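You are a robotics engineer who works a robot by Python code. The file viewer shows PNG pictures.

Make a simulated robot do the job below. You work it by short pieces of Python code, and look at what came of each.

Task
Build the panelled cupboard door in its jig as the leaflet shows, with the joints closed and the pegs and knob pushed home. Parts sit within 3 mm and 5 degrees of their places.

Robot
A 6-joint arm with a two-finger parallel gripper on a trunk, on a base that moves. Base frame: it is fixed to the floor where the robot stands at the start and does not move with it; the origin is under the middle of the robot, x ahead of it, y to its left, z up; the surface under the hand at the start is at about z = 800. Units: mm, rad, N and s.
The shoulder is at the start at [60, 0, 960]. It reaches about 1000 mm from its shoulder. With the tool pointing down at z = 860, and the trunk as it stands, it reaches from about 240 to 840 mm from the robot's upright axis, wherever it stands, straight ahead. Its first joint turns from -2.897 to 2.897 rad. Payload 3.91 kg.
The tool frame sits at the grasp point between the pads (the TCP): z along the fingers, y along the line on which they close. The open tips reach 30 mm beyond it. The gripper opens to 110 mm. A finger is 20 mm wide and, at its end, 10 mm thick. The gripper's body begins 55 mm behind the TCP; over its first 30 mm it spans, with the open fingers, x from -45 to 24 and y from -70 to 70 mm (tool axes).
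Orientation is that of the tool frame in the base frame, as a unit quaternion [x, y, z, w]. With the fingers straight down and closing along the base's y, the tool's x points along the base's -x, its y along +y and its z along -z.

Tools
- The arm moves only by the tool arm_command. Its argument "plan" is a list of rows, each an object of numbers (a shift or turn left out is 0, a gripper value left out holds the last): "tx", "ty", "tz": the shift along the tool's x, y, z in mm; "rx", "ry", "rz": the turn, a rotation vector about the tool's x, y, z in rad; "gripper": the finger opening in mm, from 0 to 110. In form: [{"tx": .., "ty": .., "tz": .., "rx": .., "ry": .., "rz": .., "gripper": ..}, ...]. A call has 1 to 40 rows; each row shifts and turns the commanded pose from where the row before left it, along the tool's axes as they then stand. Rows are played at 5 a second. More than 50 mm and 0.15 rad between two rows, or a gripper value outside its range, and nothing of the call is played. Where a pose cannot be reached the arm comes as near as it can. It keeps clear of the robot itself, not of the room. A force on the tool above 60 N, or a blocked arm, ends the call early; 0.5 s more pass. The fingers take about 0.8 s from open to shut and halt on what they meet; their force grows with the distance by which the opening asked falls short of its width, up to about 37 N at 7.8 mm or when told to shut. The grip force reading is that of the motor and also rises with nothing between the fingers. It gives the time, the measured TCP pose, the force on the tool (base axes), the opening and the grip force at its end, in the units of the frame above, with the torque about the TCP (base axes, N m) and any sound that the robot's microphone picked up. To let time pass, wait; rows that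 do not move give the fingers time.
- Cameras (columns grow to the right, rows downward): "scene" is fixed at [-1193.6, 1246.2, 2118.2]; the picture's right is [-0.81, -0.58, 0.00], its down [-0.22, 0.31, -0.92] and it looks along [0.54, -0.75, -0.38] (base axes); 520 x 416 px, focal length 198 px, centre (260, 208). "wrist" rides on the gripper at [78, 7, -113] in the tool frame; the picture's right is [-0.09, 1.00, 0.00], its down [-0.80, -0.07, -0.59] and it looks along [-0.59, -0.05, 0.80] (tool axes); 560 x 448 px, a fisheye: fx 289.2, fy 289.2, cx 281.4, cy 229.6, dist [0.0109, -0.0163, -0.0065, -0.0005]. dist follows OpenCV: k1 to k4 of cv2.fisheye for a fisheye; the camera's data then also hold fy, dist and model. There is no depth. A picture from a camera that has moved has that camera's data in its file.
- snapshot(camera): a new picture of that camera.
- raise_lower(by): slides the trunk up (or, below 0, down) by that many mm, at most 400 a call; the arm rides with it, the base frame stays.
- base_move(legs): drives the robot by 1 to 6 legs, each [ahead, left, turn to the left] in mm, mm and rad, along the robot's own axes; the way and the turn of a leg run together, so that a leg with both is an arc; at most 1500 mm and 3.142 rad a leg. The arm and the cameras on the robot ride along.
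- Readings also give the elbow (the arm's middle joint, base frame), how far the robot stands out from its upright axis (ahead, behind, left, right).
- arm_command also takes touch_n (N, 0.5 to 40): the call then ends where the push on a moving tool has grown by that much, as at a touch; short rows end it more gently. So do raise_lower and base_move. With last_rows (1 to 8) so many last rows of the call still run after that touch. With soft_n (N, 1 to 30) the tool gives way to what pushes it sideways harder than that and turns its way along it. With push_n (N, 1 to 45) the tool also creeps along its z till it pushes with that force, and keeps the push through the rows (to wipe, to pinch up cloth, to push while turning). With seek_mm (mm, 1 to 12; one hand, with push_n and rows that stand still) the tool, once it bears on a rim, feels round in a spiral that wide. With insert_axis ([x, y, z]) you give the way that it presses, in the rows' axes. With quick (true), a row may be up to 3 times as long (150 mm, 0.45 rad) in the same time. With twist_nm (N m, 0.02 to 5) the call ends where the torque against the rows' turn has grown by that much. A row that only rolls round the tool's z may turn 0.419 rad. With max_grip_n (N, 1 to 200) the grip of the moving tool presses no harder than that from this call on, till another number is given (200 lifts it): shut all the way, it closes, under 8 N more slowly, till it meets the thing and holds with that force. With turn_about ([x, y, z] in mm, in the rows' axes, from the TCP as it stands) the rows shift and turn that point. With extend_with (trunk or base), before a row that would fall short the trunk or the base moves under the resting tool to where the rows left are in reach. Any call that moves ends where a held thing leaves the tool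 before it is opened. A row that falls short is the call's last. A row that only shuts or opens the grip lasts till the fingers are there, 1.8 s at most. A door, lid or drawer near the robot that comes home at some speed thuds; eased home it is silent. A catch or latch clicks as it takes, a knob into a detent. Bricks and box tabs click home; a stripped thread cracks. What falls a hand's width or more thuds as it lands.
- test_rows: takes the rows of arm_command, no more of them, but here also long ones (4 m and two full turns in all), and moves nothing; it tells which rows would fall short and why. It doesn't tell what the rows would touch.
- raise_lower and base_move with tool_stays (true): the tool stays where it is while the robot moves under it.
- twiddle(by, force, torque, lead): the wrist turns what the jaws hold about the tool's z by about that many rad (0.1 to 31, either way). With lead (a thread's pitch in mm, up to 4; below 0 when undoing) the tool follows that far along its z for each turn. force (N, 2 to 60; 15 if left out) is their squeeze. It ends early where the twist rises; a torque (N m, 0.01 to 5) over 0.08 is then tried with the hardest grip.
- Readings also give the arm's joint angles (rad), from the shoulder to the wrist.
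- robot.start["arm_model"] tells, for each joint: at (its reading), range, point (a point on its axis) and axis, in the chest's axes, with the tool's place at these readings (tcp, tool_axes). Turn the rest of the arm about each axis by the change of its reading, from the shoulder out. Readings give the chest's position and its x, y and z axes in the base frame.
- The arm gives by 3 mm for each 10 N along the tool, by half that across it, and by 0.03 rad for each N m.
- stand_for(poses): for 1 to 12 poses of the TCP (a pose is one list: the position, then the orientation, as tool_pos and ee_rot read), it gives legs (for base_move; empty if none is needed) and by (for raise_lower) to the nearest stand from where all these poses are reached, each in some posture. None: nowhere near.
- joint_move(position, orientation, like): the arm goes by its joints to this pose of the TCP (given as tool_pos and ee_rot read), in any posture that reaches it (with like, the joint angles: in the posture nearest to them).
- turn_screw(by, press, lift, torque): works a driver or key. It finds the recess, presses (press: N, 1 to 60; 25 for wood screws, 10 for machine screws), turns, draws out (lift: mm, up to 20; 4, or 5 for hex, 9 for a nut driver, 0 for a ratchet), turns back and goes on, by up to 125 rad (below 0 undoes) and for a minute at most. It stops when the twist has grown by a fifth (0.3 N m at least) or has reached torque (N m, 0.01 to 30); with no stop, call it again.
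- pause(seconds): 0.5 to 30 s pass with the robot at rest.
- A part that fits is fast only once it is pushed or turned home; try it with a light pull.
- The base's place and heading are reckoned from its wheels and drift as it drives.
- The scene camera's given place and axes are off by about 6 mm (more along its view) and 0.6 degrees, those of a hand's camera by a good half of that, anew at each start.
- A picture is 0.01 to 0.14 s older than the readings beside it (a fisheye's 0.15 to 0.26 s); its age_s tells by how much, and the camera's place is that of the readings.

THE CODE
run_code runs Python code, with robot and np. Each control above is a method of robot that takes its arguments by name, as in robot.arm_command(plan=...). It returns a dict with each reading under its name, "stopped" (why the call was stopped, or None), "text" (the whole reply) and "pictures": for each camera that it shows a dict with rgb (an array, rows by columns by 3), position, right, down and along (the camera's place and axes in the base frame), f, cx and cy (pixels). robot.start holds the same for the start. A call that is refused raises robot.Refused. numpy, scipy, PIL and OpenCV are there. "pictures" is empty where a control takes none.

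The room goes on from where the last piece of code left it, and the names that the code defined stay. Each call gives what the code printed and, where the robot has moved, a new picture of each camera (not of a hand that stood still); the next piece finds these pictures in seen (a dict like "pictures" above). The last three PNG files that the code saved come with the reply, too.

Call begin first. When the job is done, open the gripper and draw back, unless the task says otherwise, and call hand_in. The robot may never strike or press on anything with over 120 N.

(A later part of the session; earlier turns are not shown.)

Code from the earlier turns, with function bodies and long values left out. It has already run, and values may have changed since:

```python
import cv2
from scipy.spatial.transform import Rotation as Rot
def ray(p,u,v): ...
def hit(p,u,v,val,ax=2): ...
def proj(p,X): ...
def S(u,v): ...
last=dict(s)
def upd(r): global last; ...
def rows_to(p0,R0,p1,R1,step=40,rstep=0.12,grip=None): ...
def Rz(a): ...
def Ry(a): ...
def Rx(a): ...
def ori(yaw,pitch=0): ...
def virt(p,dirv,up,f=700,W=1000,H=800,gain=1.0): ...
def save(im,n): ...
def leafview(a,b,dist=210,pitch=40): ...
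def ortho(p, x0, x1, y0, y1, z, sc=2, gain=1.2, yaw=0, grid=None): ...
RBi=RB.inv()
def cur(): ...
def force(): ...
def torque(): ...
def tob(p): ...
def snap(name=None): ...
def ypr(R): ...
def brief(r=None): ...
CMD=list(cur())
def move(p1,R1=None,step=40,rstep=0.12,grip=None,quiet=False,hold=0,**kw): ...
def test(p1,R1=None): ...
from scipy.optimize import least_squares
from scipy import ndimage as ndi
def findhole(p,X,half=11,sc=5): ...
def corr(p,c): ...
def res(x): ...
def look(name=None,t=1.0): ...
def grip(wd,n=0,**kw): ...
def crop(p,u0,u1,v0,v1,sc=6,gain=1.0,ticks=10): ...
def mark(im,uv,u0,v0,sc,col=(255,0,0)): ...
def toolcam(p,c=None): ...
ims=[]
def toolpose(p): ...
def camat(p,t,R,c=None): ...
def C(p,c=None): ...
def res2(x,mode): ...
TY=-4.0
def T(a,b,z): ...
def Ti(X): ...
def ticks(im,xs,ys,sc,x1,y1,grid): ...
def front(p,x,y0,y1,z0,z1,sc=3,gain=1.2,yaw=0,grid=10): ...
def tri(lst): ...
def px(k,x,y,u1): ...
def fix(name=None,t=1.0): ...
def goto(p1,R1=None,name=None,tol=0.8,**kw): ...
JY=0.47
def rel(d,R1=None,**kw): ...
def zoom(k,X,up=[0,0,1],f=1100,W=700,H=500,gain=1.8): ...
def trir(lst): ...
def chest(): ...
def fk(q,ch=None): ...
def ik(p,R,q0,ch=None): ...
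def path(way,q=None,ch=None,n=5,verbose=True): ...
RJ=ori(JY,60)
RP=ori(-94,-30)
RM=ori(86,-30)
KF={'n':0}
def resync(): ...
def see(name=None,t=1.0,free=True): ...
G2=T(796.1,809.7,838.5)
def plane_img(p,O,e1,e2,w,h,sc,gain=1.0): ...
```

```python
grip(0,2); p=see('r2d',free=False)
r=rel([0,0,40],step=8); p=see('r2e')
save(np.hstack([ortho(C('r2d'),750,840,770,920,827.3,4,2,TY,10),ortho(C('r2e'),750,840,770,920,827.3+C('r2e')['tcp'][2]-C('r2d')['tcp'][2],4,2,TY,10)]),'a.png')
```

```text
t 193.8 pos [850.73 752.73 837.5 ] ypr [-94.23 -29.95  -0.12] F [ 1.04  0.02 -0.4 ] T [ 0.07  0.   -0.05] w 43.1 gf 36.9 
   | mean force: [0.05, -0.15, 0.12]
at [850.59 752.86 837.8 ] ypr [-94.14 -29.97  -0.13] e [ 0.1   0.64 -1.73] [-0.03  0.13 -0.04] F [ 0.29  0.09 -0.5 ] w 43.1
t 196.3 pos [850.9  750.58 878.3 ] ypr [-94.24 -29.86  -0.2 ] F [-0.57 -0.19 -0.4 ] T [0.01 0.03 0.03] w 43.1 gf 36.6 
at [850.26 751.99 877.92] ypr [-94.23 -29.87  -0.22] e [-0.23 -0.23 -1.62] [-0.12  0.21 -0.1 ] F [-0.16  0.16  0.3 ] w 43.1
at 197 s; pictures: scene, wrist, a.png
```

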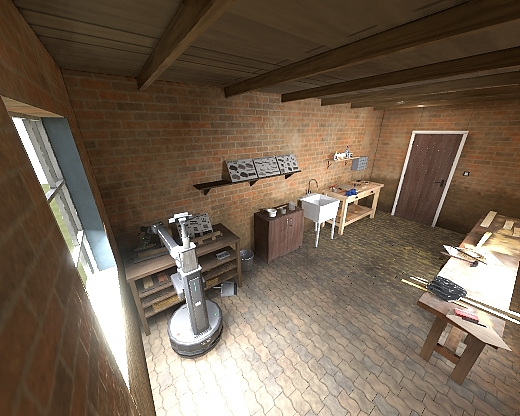

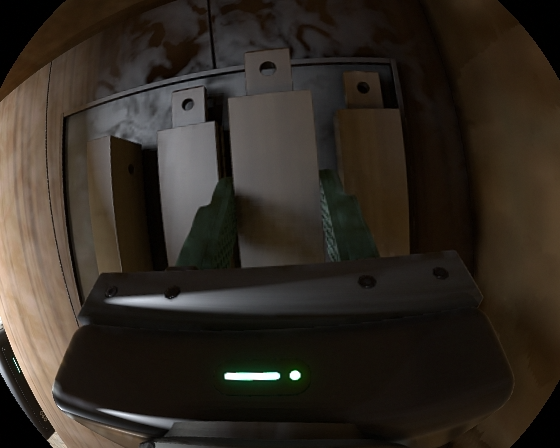

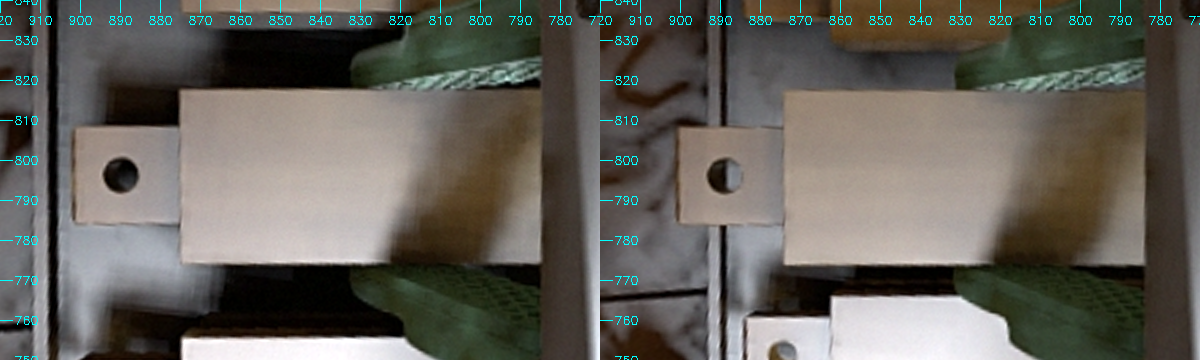

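```python
def go(way,step=30,rstep=0.09):
    for pp,R in way:
        r=move(pp,R,step=step,rstep=rstep,quiet=True)
        if r['stopped'] or 'out of reach' in r['text']: return False
    return True
ok=go([(T(796.1,809.7,1000),RP),([700,640,1080],ori(-60,0)),([620,400,1100],ori(-20,30)),([590,200,1080],ori(0,55)),([591,93.5,1040],RJ)])
if ok:
    see('m0'); move([591.1,93.5,1005],RJ,step=10,quiet=True); p=see('m1')
    save(np.hstack([front(C('m1'),608.6,40,150,870,990,7,1.8),ortho(C('m1'),560,680,40,150,900,7,1.8,0,10)]),'a.png')
```

```text
at [ 592.93   93.09 1039.82] ypr [ 0.63 60.01 -0.01] e [ 1.93 -0.41 -0.18] [-0.   -0.01  0.16] F [-0.35 -0.53 -1.3 ] w 43.1
at [ 592.44   94.   1004.25] ypr [ 0.55 59.99 -0.  ] e [ 1.34  0.5  -0.75] [-0.    0.01  0.08] F [ 0.76  0.25 -0.6 ] w 43.1
at 210 s; pictures: scene, wrist, a.png
```

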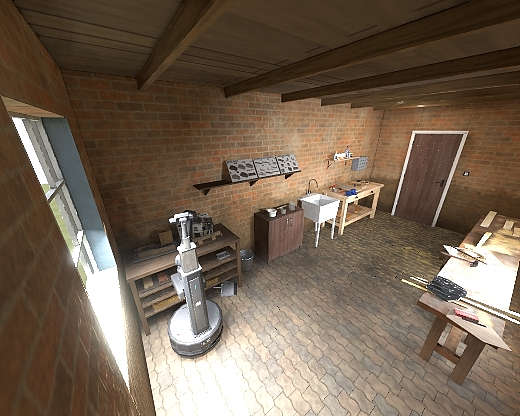

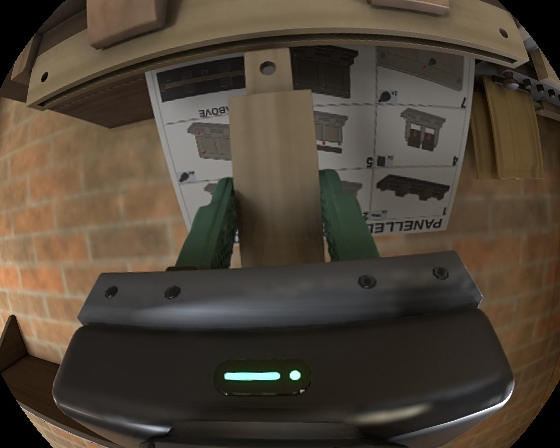

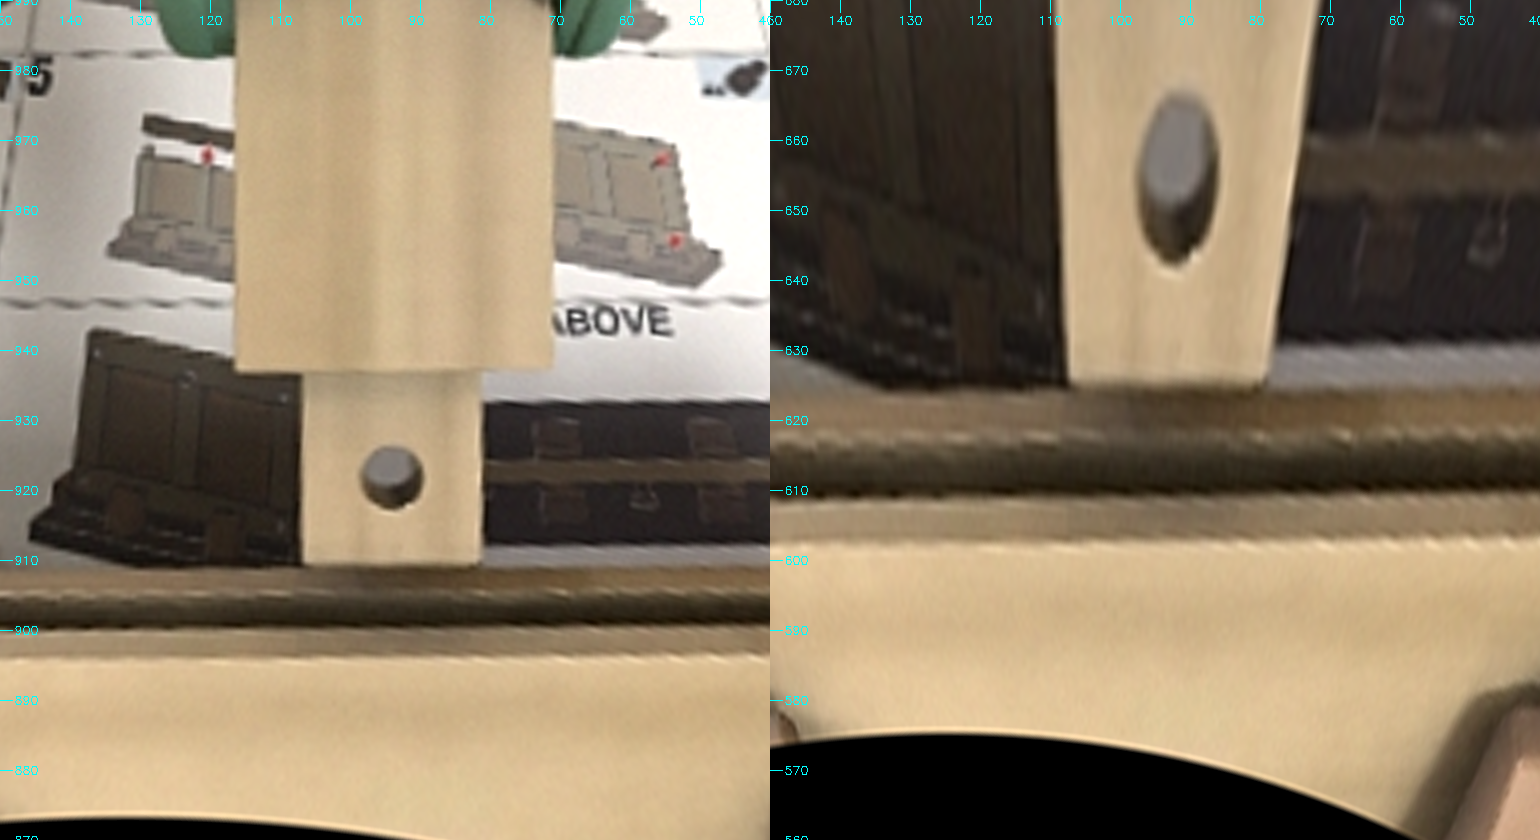

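```python
def holeon(p,X,e1,e2,rad=4.2,half=12,sc=5,gain=1.8):
    X=np.array(X,float); e1=np.array(e1,float); e2=np.array(e2,float)
    im=plane_img(p,X-half*e1-half*e2,e1,e2,2*half,2*half,sc).astype(float)
    n=int((rad+4)*sc); yy,xx=np.mgrid[-n:n+1,-n:n+1]/sc; rr=np.hypot(xx,yy)
    a=rr<rad-0.3; b=(rr>rad+0.4)&(rr<rad+2.6)
    bg=np.median(im.reshape(-1,3),0); d=np.linalg.norm(im-bg,axis=2)/np.linalg.norm(bg); d=np.minimum(d,0.6*np.percentile(d,95))
    c=cv2.filter2D(d,-1,a/a.sum()-b/b.sum(),borderType=cv2.BORDER_REPLICATE)
    m=int(rad*sc*0.7); c[:m]=0;c[-m:]=0;c[:,:m]=0;c[:,-m:]=0
    j,i=np.unravel_index(c.argmax(),c.shape)
    mk=(c>0.8*c.max()); lab,_=ndi.label(mk); mk=lab==lab[j,i]; j,i=ndi.center_of_mass((c-0.8*c.max())*mk)
    Y=X+(i/sc-half)*e1+(j/sc-half)*e2
    im=np.clip(im*gain,0,255).astype(np.uint8).copy(); cv2.circle(im,(int(round(i)),int(round(j))),int(rad*sc),(255,0,0),1)
    return Y,im
RJY=Rz(JY); EU=RJY.apply([0,1,0]); EW=RJY.apply([1,0,0]); EZ=np.array([0,0,1.])
SC=np.array([612.6,93.3,900.])   # stile top centre
def J(w,u,z): return SC+RJY.apply([w,u,z])
def Ji(X): return RJY.inv().apply(np.array(X)-SC)
HS=167.7; HZ=17.8
def stilefit(p,us=(HS,-HS)):
    uv=[];ims=[]
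    for u in us:
        Y,im=holeon(p,J(-11,u,-HZ),-EU,-EZ); uv.append(proj(p,Y)); ims.append(im)
    f=least_squares(lambda d:np.ravel([proj(p,J(-11+d[0],u+d[1],-HZ+d[2]))-q for u,q in zip(us,uv)]),np.zeros(3))
    return f.x,f.fun,ims
# tenon hole in tool frame, from the tray picture
def intool(p,X): return p['R'].inv().apply(X-p['tcp'])
p=C('r2d'); Y,im0=holeon(p,T(796,892.5,820.3),[0,-1,0],[-1,0,0]); TH=intool(p,Y); print('tenon hole tool',TH,Ti(Y),proj(p,Y))
for k in ['m0','m1']:
    p=C(k); X=p['tcp']+p['R'].apply(TH); Y,im1=holeon(p,X,-EU,-EZ); d,fun,ims=stilefit(p)
    print(k,'stile shift',d,fun,'tenon hole pred',Ji(X),'seen',Ji(Y),'rel',Ji(Y)-d,proj(p,Y))
save(np.hstack([im0,im1]+ims),'a.png')
```

```text
tenon hole tool [63.05 -0.09 56.56] [795.97 893.23 820.3 ] [267.5   67.89]
code42:7: RuntimeWarning: divide by zero encountered in divide
  bg=np.median(im.reshape(-1,3),0); d=np.linalg.norm(im-bg,axis=2)/np.linalg.norm(bg); d=np.minimum(d,0.6*np.percentile(d,95))
code42:7: RuntimeWarning: invalid value encountered in divide
  bg=np.median(im.reshape(-1,3),0); d=np.linalg.norm(im-bg,axis=2)/np.linalg.norm(bg); d=np.minimum(d,0.6*np.percentile(d,95))
Traceback (most recent call last):
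  File "code42", line 30, in <module>
    p=C(k); X=p['tcp']+p['R'].apply(TH); Y,im1=holeon(p,X,-EU,-EZ); d,fun,ims=stilefit(p)
                                                                              ~~~~~~~~^^^
  File "code42", line 23, in stilefit
    Y,im=holeon(p,J(-11,u,-HZ),-EU,-EZ); uv.append(proj(p,Y)); ims.append(im)
         ~~~~~~^^^^^^^^^^^^^^^^^^^^^^^^
  File "code42", line 13, in holeon
    im=np.clip(im*gain,0,255).astype(np.uint8).copy(); cv2.circle(im,(int(round(i)),int(round(j))),int(rad*sc),(255,0,0),1)
                                                                          ~~~~~^^^
ValueError: cannot convert float NaN to integer
at 210 s; pictures: none, as the robot has not moved
```

```python
def align(k,TH):
    p=C(k); X=p['tcp']+p['R'].apply(TH); Y,im1=holeon(p,X,-EU,-EZ); d,fun,ims=stilefit(p)
    print(k,'stile shift',d,fun,'tenon hole pred',Ji(X),'seen',Ji(Y),'rel',Ji(Y)-d,proj(p,Y))
    save(np.hstack([im1]+ims),'a.png'); return Ji(Y)-d
align('m1',TH)
```

```text
m1 stile shift [-0.55  1.24  1.02] [-0.04  0.1  -0.06 -0.1 ] tenon hole pred [-2.7   0.79 21.37] seen [-2.7   0.67 21.12] rel [-2.15 -0.57 20.1 ] [267.25  67.54]
at 210 s; pictures: a.png
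```

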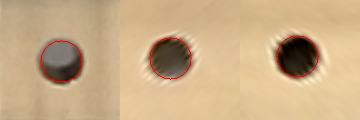

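```python
rel([-1.6,0.5,-4],step=2,quiet=True); see('m2',free=False); align('m2',TH)
```

```text
at [590.52  93.9  999.33] ypr [ 0.67 60.01 -0.03] e [ 0.68 -0.22 -1.48] [-0.02 -0.02  0.16] F [-0.34  1.68 -0.3 ] w 43.1
m2 stile shift [-0.88  0.76  0.03] [-0.11  0.31 -0.17 -0.29] tenon hole pred [-4.6   0.72 16.45] seen [-4.6   0.61 16.17] rel [-3.72 -0.15 16.13] [267.27  67.48]
at 212 s; pictures: scene, wrist, a.png
```

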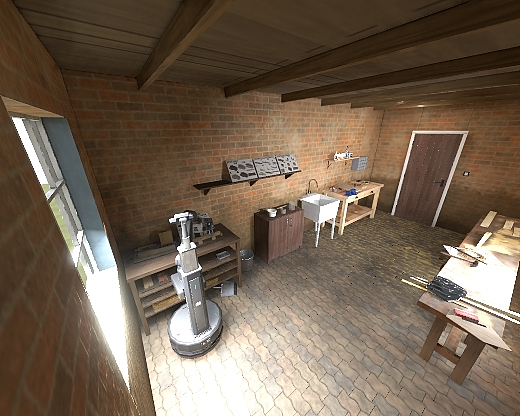

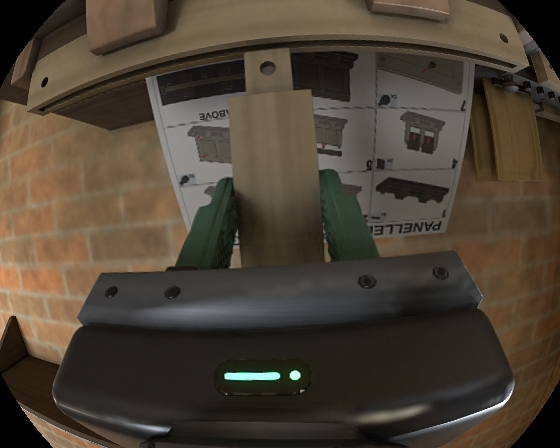

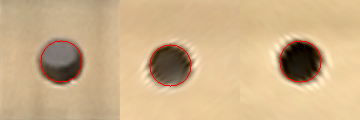

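```python
import re
def meanF(r=None):
    r=r or last; m=r.get('mean force'); return RBi.apply(m) if m is not None else force()
def steps(d,n,lim=8,step=1.0,hold=3):
    for i in range(n):
        r=rel(d,step=step,hold=hold,quiet=True); F=meanF()
        extra=[l for l in r['text'].split('\n') if not any(l.startswith(k) for k in ['time_s','tool_pos','ee_rot','ft_force','wrist_torque','width','finger_force','joint angles','elbow','trunk travel','robot x','stands out','chest ','joints allow','mean force'])]
        print('cmd',CMD[0],'pos',cur()[0],'F',F,'T',torque(),'w',last['width'],extra or '')
        if r['stopped'] or np.linalg.norm(F)>lim: return False
    return True
steps([0,0,-4],8,lim=6)
```

```text
cmd [589.84  94.12 996.81] pos [591.15  93.13 996.6 ] F [ 0.07 -0.29 -0.96] T [ 0.01 -0.01  0.03] w 43.1 
cmd [589.84  94.12 992.81] pos [591.44  93.54 993.  ] F [ 0.74  0.2  -0.56] T [ 0.01 -0.07  0.01] w 43.1 
cmd [589.84  94.12 988.81] pos [591.56  92.85 987.7 ] F [-0.01  0.02 -0.67] T [ 0.    0.02 -0.04] w 43.1 
cmd [589.84  94.12 984.81] pos [591.69  93.42 984.  ] F [ 0.53 -0.33 -0.48] T [-0.04 -0.06 -0.03] w 43.1 
cmd [589.84  94.12 980.81] pos [591.37  92.15 979.5 ] F [-0.32 -0.37 -0.72] T [ 0.03 -0.    0.  ] w 43.1 
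cmd [589.84  94.12 976.81] pos [591.44  92.91 974.6 ] F [ 0.27 -0.25 -0.76] T [-0.01  0.03 -0.01] w 43.1 
cmd [589.84  94.12 972.81] pos [591.38  93.73 970.6 ] F [ 0.95 -0.27 -0.56] T [-0.01 -0.07 -0.07] w 43.1 
cmd [589.84  94.12 968.81] pos [590.45  92.38 966.5 ] F [ 0.65  0.45 -0.59] T [-0.01 -0.03  0.05] w 43.1
at 224 s; pictures: scene, wrist
```

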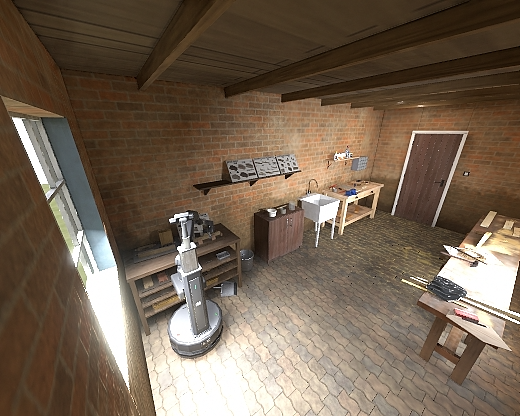

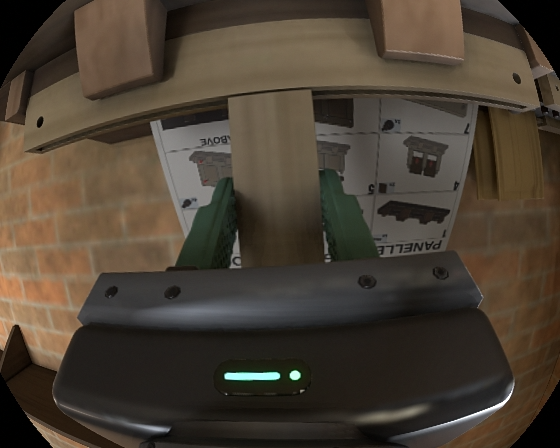

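```python
steps([0,0,-1.5],6,lim=14,step=0.5)
p=see('m3',free=False); save(front(C(p),601.6,30,160,870,960,8,1.8),'a.png')
```

```text
cmd [589.84  94.12 967.31] pos [591.31  93.29 965.2 ] F [0.1  0.44 0.86] T [ 0.05 -0.06  0.02] w 43.1 
cmd [589.84  94.12 965.81] pos [591.19  93.36 965.2 ] F [-0.08 -0.29  2.5 ] T [ 0.04 -0.04  0.  ] w 43.1 
cmd [589.84  94.12 964.31] pos [590.97  93.39 965.1 ] F [ 0.32 -0.31  7.67] T [ 0.07 -0.1   0.  ] w 43.1 
cmd [589.84  94.12 962.81] pos [590.77  93.33 965.1 ] F [ 0.76 -0.32 10.02] T [ 0.09 -0.22  0.02] w 43.1 
cmd [589.84  94.12 961.31] pos [589.16  92.8  964.6 ] F [ 0.83 -0.3  14.54] T [ 0.11 -0.23  0.02] w 43.1 
at [589.73  92.8  965.04] ypr [ 0.53 60.73 -0.05] e [-0.11 -1.32  3.73] [-0.02 -0.73 -0.  ] F [ 0.15 -0.48 14.6 ] w 43.1
at 232 s; pictures: scene, wrist, a.png
```

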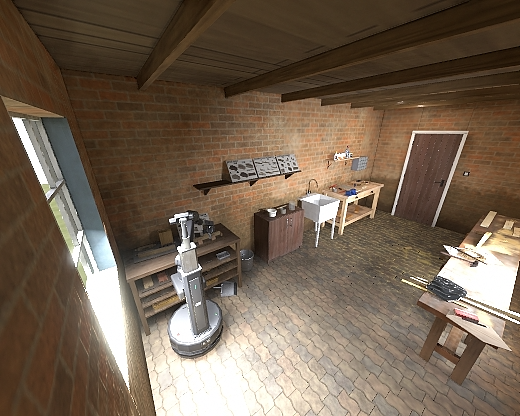

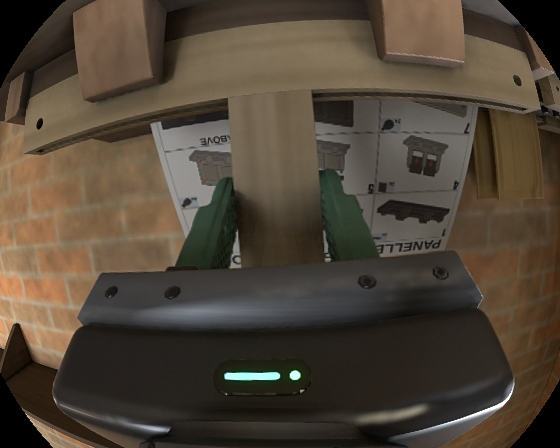

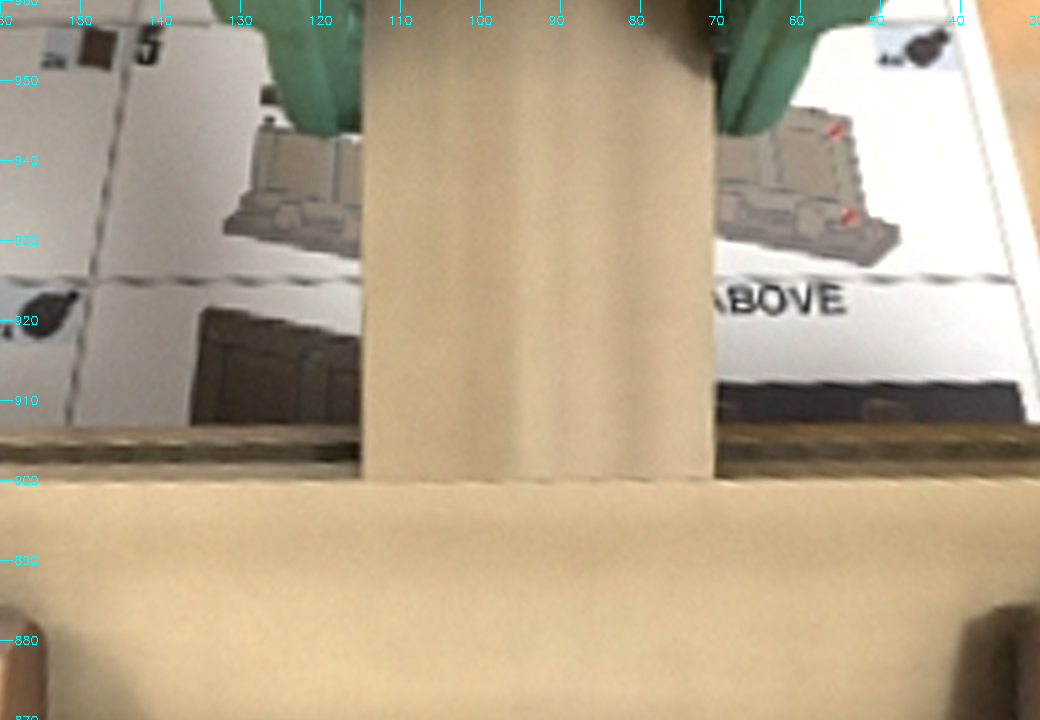

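```python
rel([0,0,5],step=1,hold=2); grip(75,1)
rel([-60,0,35],step=15,quiet=True); see('m4')
ok=go([([540,200,1080],ori(0,55)),([620,400,1100],ori(-20,30)),([700,640,1080],ori(-60,0)),(T(858.4,809.7,950),RP)])
grip(53); see()
move(T(858.4,809.7,878),RP,quiet=True,step=20); p=see('r3b')
save(ortho(C('r3b'),810,910,760,940,827.3,5,2,TY,10),'a.png'); print(Ti(CMD[0]))
save(front(C('m4'),601.6,30,160,860,1060,4,1.8),'b.png')
```

```text
t 233.3 pos [590.55  93.36 965.1 ] ypr [ 0.4  60.13  0.08] F [-0.75  1.02  4.5 ] T [ 0.03 -0.01  0.02] w 43.1 gf 36.7 
   | mean force: [-0.47, 1.72, 4.69]
t 234.7 pos [590.94  93.8  964.8 ] ypr [ 0.33 59.96  0.23] F [ 0.63 -0.32  0.  ] T [ 0.01 -0.01  0.  ] w 75.3 gf 0.0 
   | mean force: [0.01, -0.14, -0.71]
at [530.78  92.33 999.71] ypr [ 0.36 59.96  0.2 ] e [ 0.95 -1.8  -1.6 ] [0.1  0.04 0.04] F [-0.73 -0.03  0.2 ] w 75.3
t 248.5 pos [914.97 749.84 950.3 ] ypr [-94.04 -30.26  -0.31] F [-0.16 -0.47 -0.1 ] T [-0.02  0.02  0.04] w 53.5 gf 0.1 
   | mean force: [0.03, 0.0, -0.18]
at [914.57 749.27 948.99] ypr [-94.01 -30.19  -0.26] e [ 1.78  1.42 -1.01] [0.2  0.21 0.12] F [0.25 0.19 0.1 ] w 53.5
at [913.97 748.16 878.13] ypr [-93.95 -30.2   -0.17] e [1.18 0.31 0.13] [0.21 0.13 0.14] F [0.06 0.13 0.6 ] w 53.5
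[858.69 809.8  878.03]
at 252 s; pictures: scene, wrist, a.png, b.png
```

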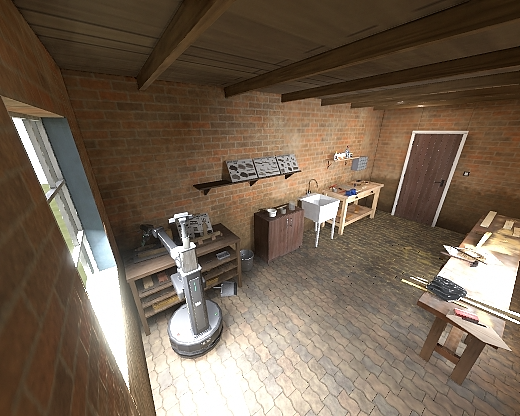

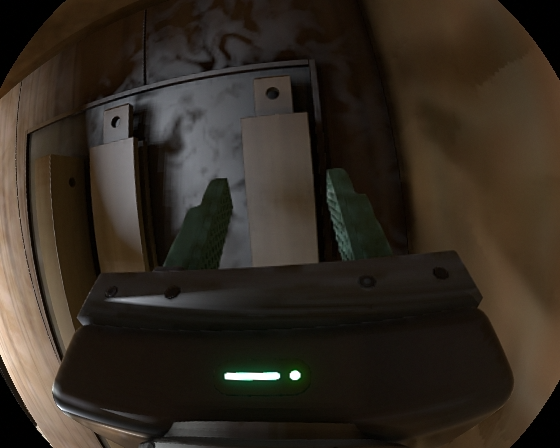

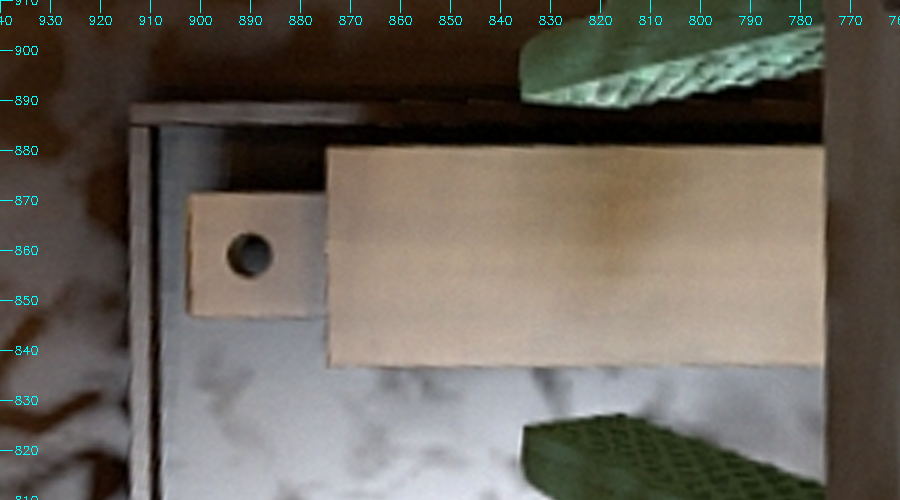

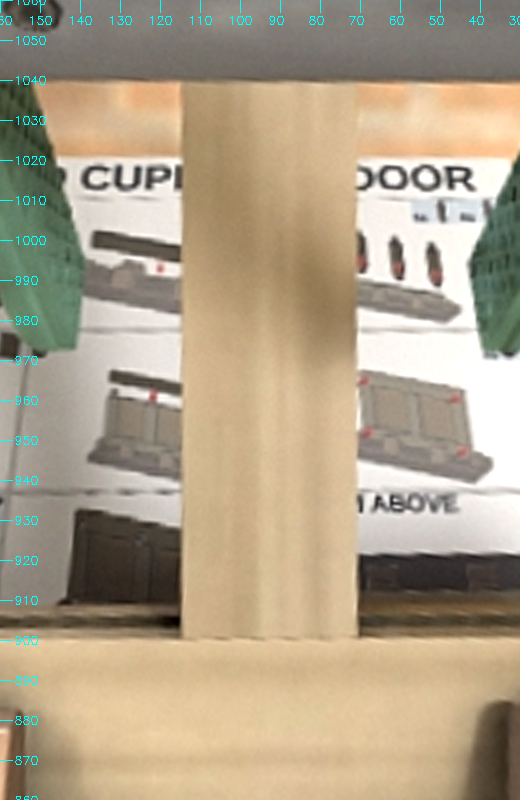

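```python
move(T(858.4,809.7,850),RP,step=5,quiet=True,touch_n=4)
for i in range(10):
    rel([0,0,-1],hold=3,quiet=True); F=meanF(); print(CMD[0][2],cur()[0][2],F)
    if F[2]>1.5: break
```

```text
849.0 850.0 [ 0.23 -0.29 -0.19]
848.0 848.4 [0.24 0.24 0.  ]
847.0 847.3 [ 0.32 -0.02 -0.34]
846.0 845.8 [-0.26  0.14  0.38]
845.0 844.7 [-0.06 -0.39  0.14]
844.0 844.7 [ 0.24  0.15 -0.01]
843.0 842.8 [ 0.34 -0.2  -0.02]
842.0 843.2 [-0.11 -0.32  0.22]
841.0 843.1 [-1.05  0.81  2.27]
at 261 s; pictures: scene, wrist
```

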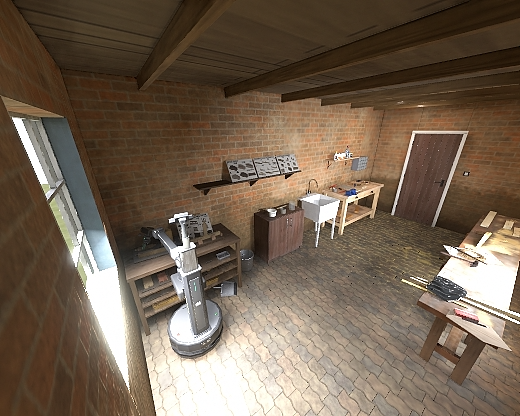

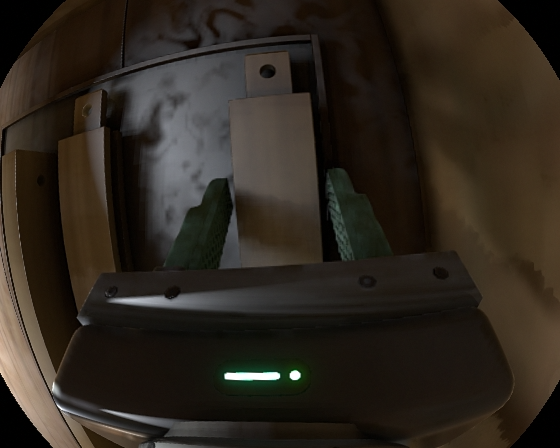

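```python
rel([0,0,2.2],hold=2,quiet=True); see('r3c',free=False)
grip(0,2); p=see('r3d',free=False)
r=rel([0,0,40],step=8); p=see('r3e')
p=C('r3d'); Y,im0=holeon(p,T(858.4,892.5,820.3),[0,-1,0],[-1,0,0]); TH3=intool(p,Y); print('tenon hole tool',TH3,Ti(Y),proj(p,Y))
p=C('r3e'); Y,im0=holeon(p,p['tcp']+p['R'].apply(TH3),[0,-1,0],[-1,0,0]); print(intool(p,Y),proj(p,Y))
save(np.hstack([ortho(C('r3d'),810,900,770,920,827.3,4,2,TY,10),ortho(C('r3e'),810,900,770,920,827.3+C('r3e')['tcp'][2]-C('r3d')['tcp'][2],4,2,TY,10)]),'a.png')
```

```text
at [914.39 747.5  842.56] ypr [-93.83 -29.73   0.2 ] e [ 1.6  -0.34 -0.64] [-0.28 -0.16  0.07] F [ 1.3   0.21 -0.5 ] w 53.3
t 264.5 pos [914.83 747.69 842.4 ] ypr [-93.88 -29.67   0.2 ] F [-0.13 -0.57  0.8 ] T [-0.03 -0.01 -0.01] w 43.5 gf 37.0 
   | mean force: [-0.3, -0.14, 0.27]
at [914.31 747.81 842.41] ypr [-93.8  -29.75   0.21] e [ 1.52 -0.04 -0.79] [-0.26 -0.17  0.1 ] F [ 0.13 -0.06  0.3 ] w 43.3
t 267.0 pos [912.9  748.43 883.6 ] ypr [-93.89 -29.82   0.16] F [ 0.42  0.98 -0.5 ] T [ 0.   -0.01 -0.02] w 43.3 gf 37.1 
at [913.43 747.91 882.89] ypr [-93.8  -29.86   0.21] e [ 0.64  0.06 -0.31] [-0.16 -0.17  0.09] F [ 0.53 -0.67 -0.5 ] w 43.3
tenon hole tool [60.57  0.37 60.08] [860.22 892.16 820.3 ] [269.02  71.44]
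[61.15  0.42 60.41] [269.02  70.42]
at 268 s; pictures: scene, wrist, a.png
```

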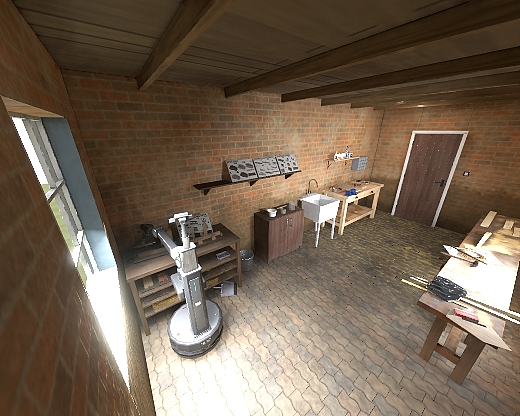

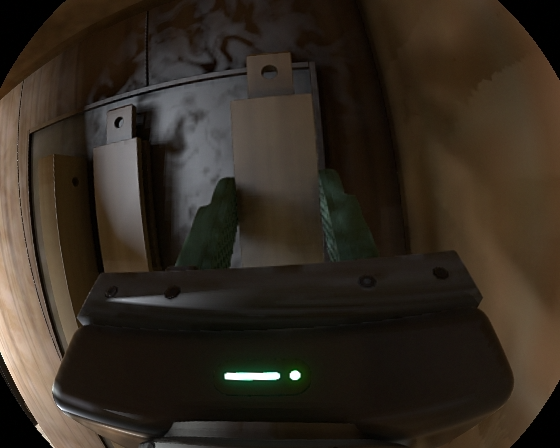

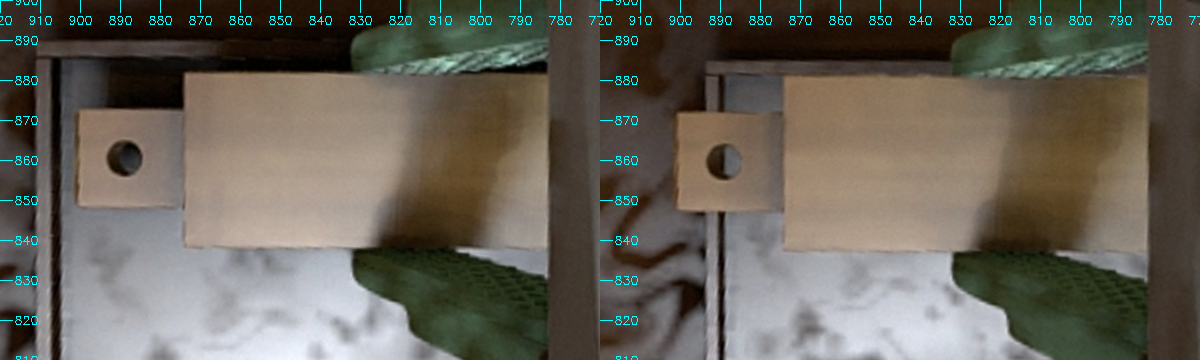

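```python
ok=go([(T(840,809.7,980),RP),([700,640,1080],ori(-60,0)),([600,400,1100],ori(-20,30)),([520,200,1080],ori(0,55)),([520,-74,1060],RJ),(J(-26.1,-HS,130),RJ)])
if ok:
    see('q0'); move(J(-26.1,-HS,102),RJ,step=10,quiet=True); p=see('q1')
    p=C('q1'); X=p['tcp']+p['R'].apply(TH3); Y,im1=holeon(p,X,-EU,-EZ); Y2,im2=holeon(p,J(-11,-HS,-HZ),-EU,-EZ)
    print('pred',Ji(X),'seen',Ji(Y),proj(p,Y),'stile hole',Ji(Y2))
    save(np.hstack([front(p,SC[0]+1.4-11,-130,140,860,990,4,1.8)]),'a.png')
```

```text
at [ 587.94  -75.57 1029.01] ypr [ 0.52 60.17 -0.  ] e [ 0.07 -0.96 -0.99] [ 0.   -0.17  0.05] F [-0.32  0.   -0.4 ] w 43.2
at [ 586.29  -75.29 1000.94] ypr [ 0.56 60.11 -0.01] e [-1.58 -0.68 -1.06] [-0.   -0.11  0.08] F [-0.12  0.38 -1.2 ] w 43.2
pred [  -5.79 -167.97   18.49] seen [  -5.79 -168.11   18.28] [268.74  71.14] stile hole [ -11.   -167.88  -17.85]
at 285 s; pictures: scene, wrist, a.png
```

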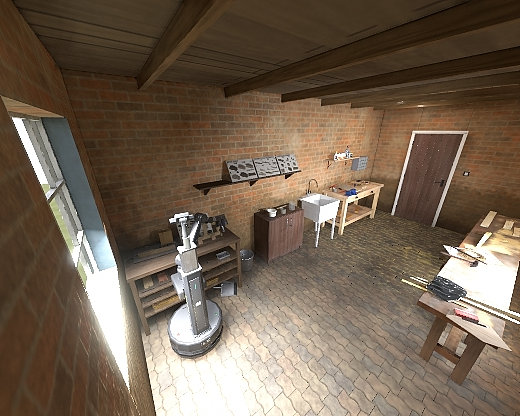

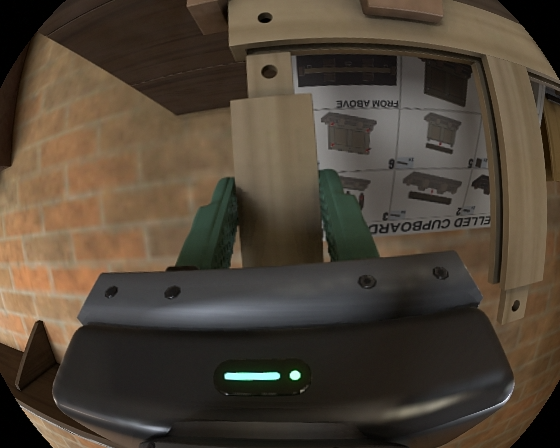

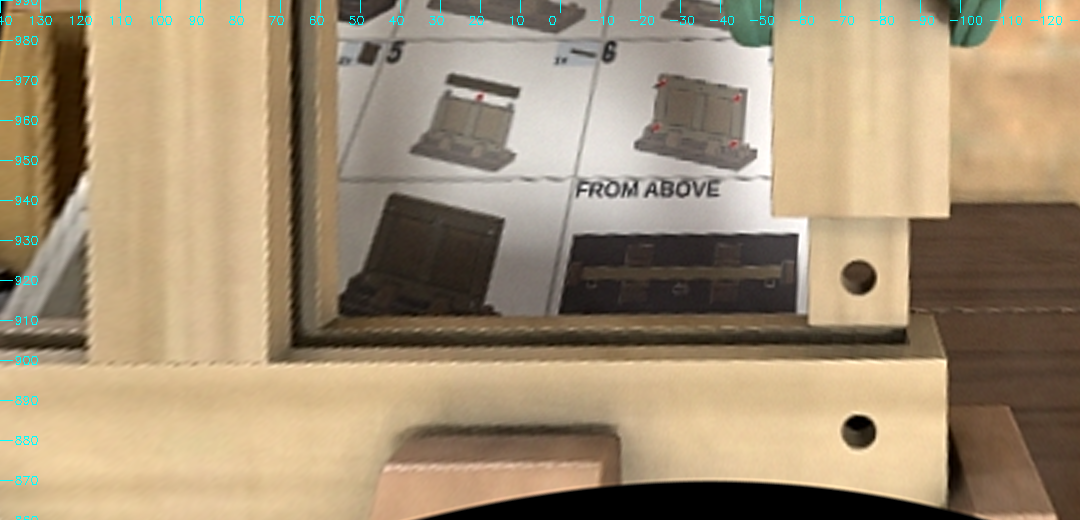

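```python
def align1(k,TH,u):
    p=C(k); X=p['tcp']+p['R'].apply(TH); Y,im1=holeon(p,X,-EU,-EZ); Y2,im2=holeon(p,J(-11,u,-HZ),-EU,-EZ)
    print('pred',Ji(X),'seen',Ji(Y),proj(p,Y),'stile hole',Ji(Y2))
rel([1.7,0.2,-3],step=2,quiet=True); see('q2',free=False); align1('q2',TH3,-HS)
steps([0,0,-4],8,lim=5)
```

```text
at [588.74 -75.74 997.66] ypr [ 0.45 60.12  0.09] e [-0.44 -1.16 -1.08] [ 0.05 -0.1   0.03] F [-0.23 -0.6  -1.3 ] w 43.2
pred [  -3.33 -168.39   15.21] seen [  -3.33 -168.55   14.93] [268.7   71.05] stile hole [ -11.   -168.61  -18.02]
cmd [589.18 -74.58 994.74] pos [589.81 -74.9  993.2 ] F [-0.35 -0.07 -0.54] T [-0.01  0.03  0.  ] w 43.2 
cmd [589.18 -74.58 990.74] pos [590.35 -74.62 988.  ] F [-0.43  0.2  -0.99] T [-0.03  0.01  0.02] w 43.2 
cmd [589.18 -74.58 986.74] pos [588.97 -74.23 985.3 ] F [ 0.07 -0.25 -1.06] T [-0.03  0.04  0.  ] w 43.2 
cmd [589.18 -74.58 982.74] pos [589.78 -74.81 981.1 ] F [-0.43 -0.46 -0.79] T [-0.06  0.05  0.  ] w 43.2 
cmd [589.18 -74.58 978.74] pos [589.69 -75.16 976.8 ] F [-0.64 -0.88 -0.78] T [-0.1   0.09  0.  ] w 43.2 
cmd [589.18 -74.58 974.74] pos [589.76 -73.76 973.2 ] F [-0.12 -0.69 -0.85] T [-0.07  0.05  0.01] w 43.2 
cmd [589.18 -74.58 970.74] pos [590.45 -74.28 969.  ] F [-0.22  0.   -0.88] T [-0.01  0.06 -0.03] w 43.2 
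cmd [589.18 -74.58 966.74] pos [589.82 -74.27 965.2 ] F [-0.4  -0.09 -0.55] T [-0.02  0.06  0.01] w 43.1
at 299 s; pictures: scene, wrist
```

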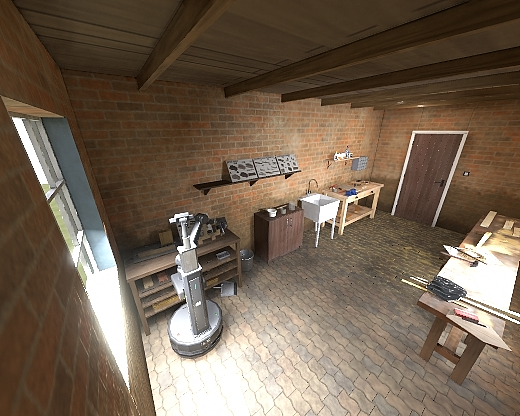

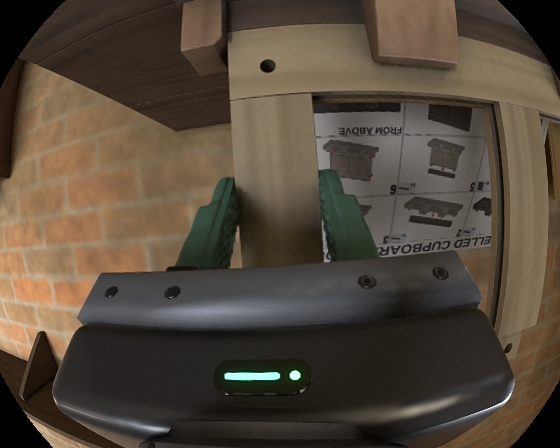

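```python
z0=CMD[0][2]
steps([0,0,-1.5],5,lim=11,step=0.5)
p=see('q3',free=False); save(front(C(p),603,-130,0,865,950,8,1.8),'b.png')
rel([0,0,4.5],step=1,hold=2); grip(75,1)
rel([-70,0,40],step=15,quiet=True); see('q4')
ok=go([([520,200,1080],ori(0,55)),([600,400,1100],ori(20,30)),([680,600,1100],ori(50,0)),(T(733.8,779.7,950),RM)])
grip(55); see()
move(T(733.8,779.7,878),RM,quiet=True,step=20); p=see('r1b')
save(ortho(C('r1b'),680,790,660,840,827.3,5,2,TY,10),'a.png'); print(Ti(CMD[0]))
```

```text
cmd [589.18 -74.58 965.24] pos [589.44 -74.39 965.  ] F [0.26 0.98 2.69] T [-0.02 -0.08  0.06] w 43.1 
cmd [589.18 -74.58 963.74] pos [588.55 -74.26 965.2 ] F [0.49 0.41 6.48] T [-0.12 -0.1   0.03] w 43.1 
cmd [589.18 -74.58 962.24] pos [588.2  -74.48 965.2 ] F [1.14 1.41 8.73] T [-0.06 -0.2   0.06] w 43.1 
cmd [589.18 -74.58 960.74] pos [588.97 -74.23 964.4 ] F [ 0.94  1.02 10.91] T [-0.11 -0.25  0.06] w 43.1 
cmd [589.18 -74.58 959.24] pos [588.46 -74.29 964.3 ] F [ 0.96  0.53 14.9 ] T [-0.09 -0.31  0.  ] w 43.1 
at [587.5  -73.62 964.69] ypr [ 0.97 60.97 -0.47] e [-1.68  0.96  5.46] [-0.22 -0.95  0.07] F [ 0.99  1.48 15.2 ] w 43.1
t 308.4 pos [589.22 -74.36 964.6 ] ypr [ 1.03 60.52 -0.35] F [ 0.94 -0.64  3.6 ] T [-0.11 -0.14  0.  ] w 43.1 gf 37.5 
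   | mean force: [1.23, -0.24, 5.3]
t 309.8 pos [589.02 -74.74 964.8 ] ypr [ 0.99 60.37 -0.48] F [ 0.92 -0.23 -0.4 ] T [ 0.02 -0.03  0.01] w 75.1 gf 0.0 
   | mean force: [0.19, 0.18, 0.18]
at [ 518.14  -73.68 1003.1 ] ypr [ 0.17 60.    0.51] e [-1.04  0.9  -0.64] [0.26 0.03 0.12] F [ 0.32 -0.    0.1 ] w 75.1
t 324.1 pos [785.92 726.   947.3 ] ypr [ 85.89 -30.41   0.07] F [0.22 0.28 0.  ] T [-0.    0.01 -0.01] w 55.2 gf 0.1 
   | mean force: [0.26, 0.2, -0.07]
at [785.66 725.58 946.9 ] ypr [ 85.94 -30.4    0.06] e [-0.75 -1.04 -3.1 ] [-0.4   0.08 -0.09] F [ 0.41  0.03 -0.3 ] w 55.2
at [786.73 726.14 875.84] ypr [ 85.81 -30.11  -0.11] e [ 0.33 -0.48 -2.16] [-0.12 -0.09 -0.13] F [ 0.67  0.85 -0.4 ] w 55.2
[733.89 779.59 877.46]
at 327 s; pictures: scene, wrist, b.png, a.png
```

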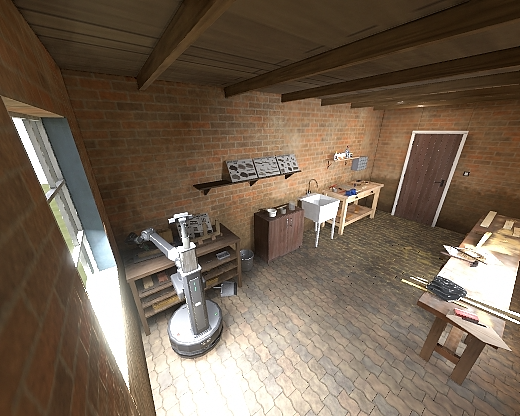

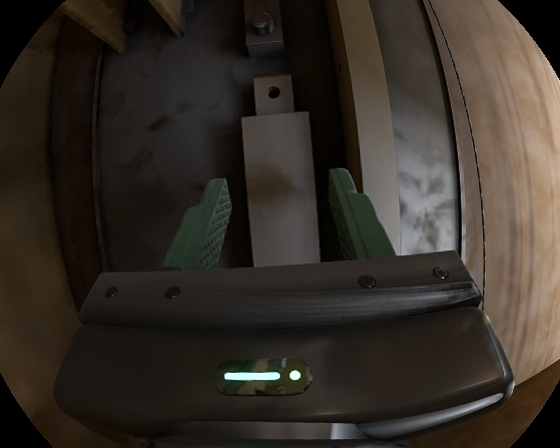

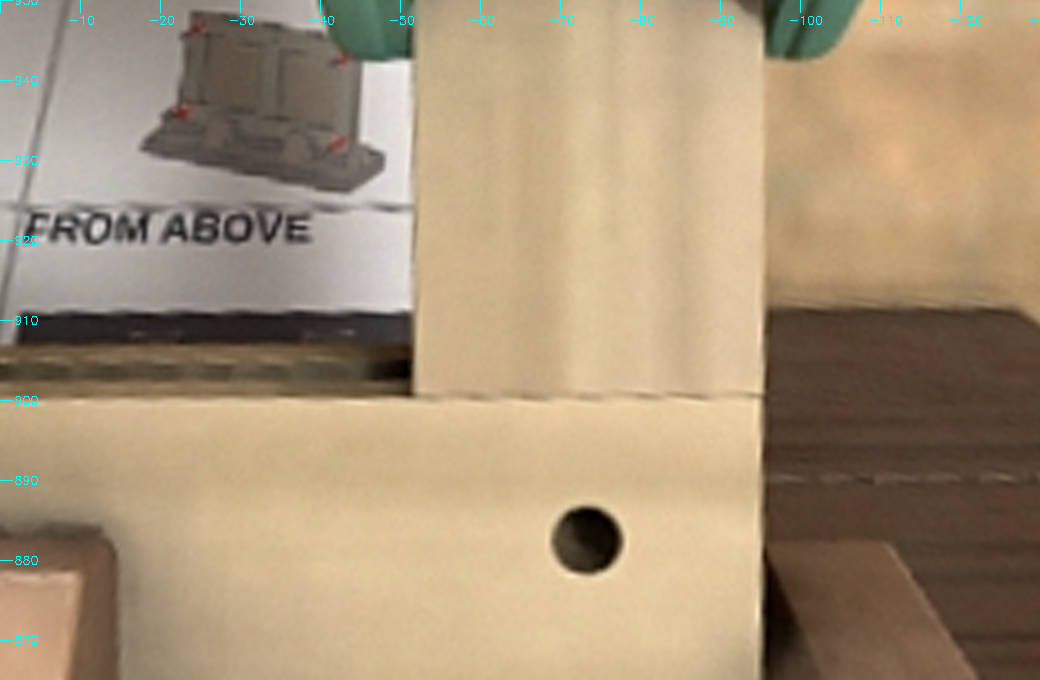

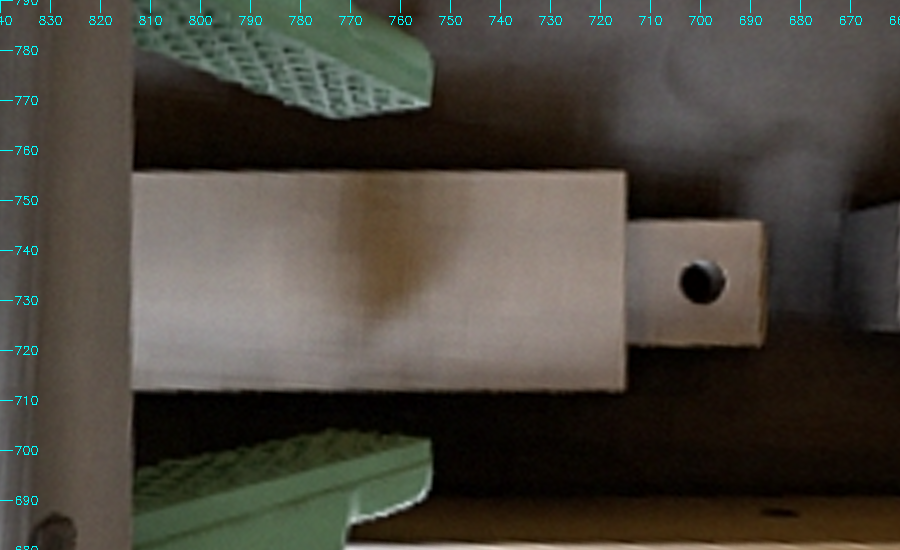

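```python
grip(51)
r=move(T(733.9,779.7,841),RM,step=4,touch_n=4)
if not r['stopped']:
    see('r1c',free=False); grip(0,2); p=see('r1d',free=False)
    r=rel([0,0,45],step=8); p=see('r1e')
    p=C('r1d'); Y,im0=holeon(p,T(733.8,697,820.3),[0,-1,0],[-1,0,0]); TH1=intool(p,Y); print('tenon hole tool',TH1,Ti(Y),proj(p,Y))
    p=C('r1e'); Y,im0=holeon(p,p['tcp']+p['R'].apply(TH1),[0,-1,0],[-1,0,0]); print(intool(p,Y),proj(p,Y))
```

```text
t 328.3 pos [787.31 725.29 875.  ] ypr [ 85.95 -30.34   0.02] F [-0.79  0.48  0.1 ] T [0.01 0.   0.  ] w 51.0 gf 0.1 
   | mean force: [0.18, 0.13, 0.12]
t 330.7 pos [787.22 725.89 839.4 ] ypr [ 85.95 -30.34   0.02] F [-0.04 -0.54  0.1 ] T [0.02 0.03 0.02] w 51.0 gf 0.1 
at [786.82 725.98 839.66] ypr [ 85.95 -30.33   0.05] e [ 0.32 -0.62 -1.34] [-0.33  0.07 -0.08] F [ 0.95 -0.32 -0.1 ] w 51.0
t 333.1 pos [787.37 725.73 839.9 ] ypr [ 85.82 -30.04  -0.21] F [-0.06 -0.13  0.8 ] T [ 0.09 -0.01  0.01] w 43.2 gf 37.0 
   | mean force: [-0.12, -0.19, 0.2]
at [786.85 725.98 839.44] ypr [ 85.78 -30.05  -0.1 ] e [ 0.35 -0.62 -1.56] [-0.06 -0.08 -0.17] F [-0.57 -0.19  0.3 ] w 43.2
t 335.7 pos [786.87 726.62 884.2 ] ypr [ 85.79 -30.05  -0.05] F [-0.29 -0.73 -0.3 ] T [ 0.02 -0.03  0.  ] w 43.2 gf 36.9 
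at [786.1  727.33 883.69] ypr [ 85.85 -30.06  -0.05] e [-0.41  0.72 -2.31] [-0.07 -0.04 -0.12] F [ 0.16  0.16 -0.9 ] w 43.2
tenon hole tool [60.41  0.41 57.06] [733.67 698.24 820.3 ] [268.91  72.18]
[60.5   0.12 57.11] [268.38  72.07]
at 337 s; pictures: scene, wrist
```

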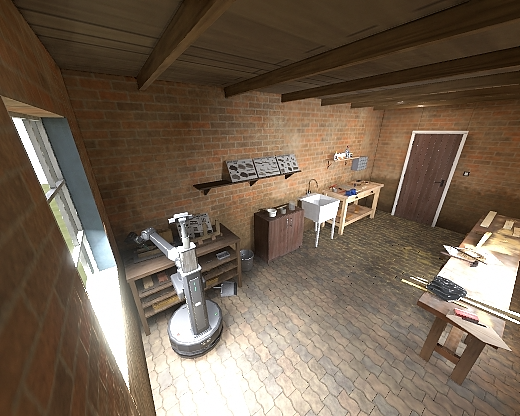

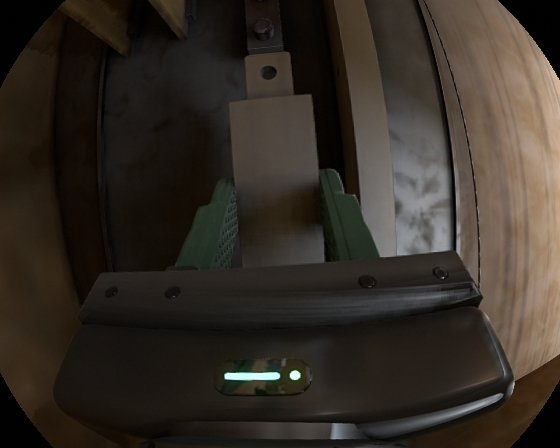

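```python
ok=go([(T(733.8,780,1010),RM),([680,600,1100],ori(50,0)),([600,420,1100],ori(20,30)),([570,280,1070],RJ),(J(-23.2,HS,130),RJ)])
if ok:
    see('l0'); move(J(-23.2,HS,101),RJ,step=10,quiet=True); p=see('l1'); align1('l1',TH1,HS); print(Ji(CMD[0]))
    save(np.hstack([front(C('l1'),SC[0]-1.4-11,50,320,860,990,4,1.8)]),'a.png')
```

```text
at [ 587.65  259.72 1029.01] ypr [ 0.74 60.12 -0.18] e [-0.38 -1.09 -0.99] [-0.09 -0.12  0.11] F [ 0.92  0.4  -0.6 ] w 43.4
at [587.88 259.89 998.99] ypr [ 0.76 60.14 -0.28] e [-0.14 -0.92 -2.01] [-0.14 -0.15  0.05] F [-0.16 -0.47 -2.2 ] w 43.4
pred [ -3.93 167.01  18.19] seen [ -3.93 166.63  18.27] [268.24  72.36] stile hole [-11.   168.46 -17.87]
[-23.24 167.47 100.5 ]
at 350 s; pictures: scene, wrist, a.png
```

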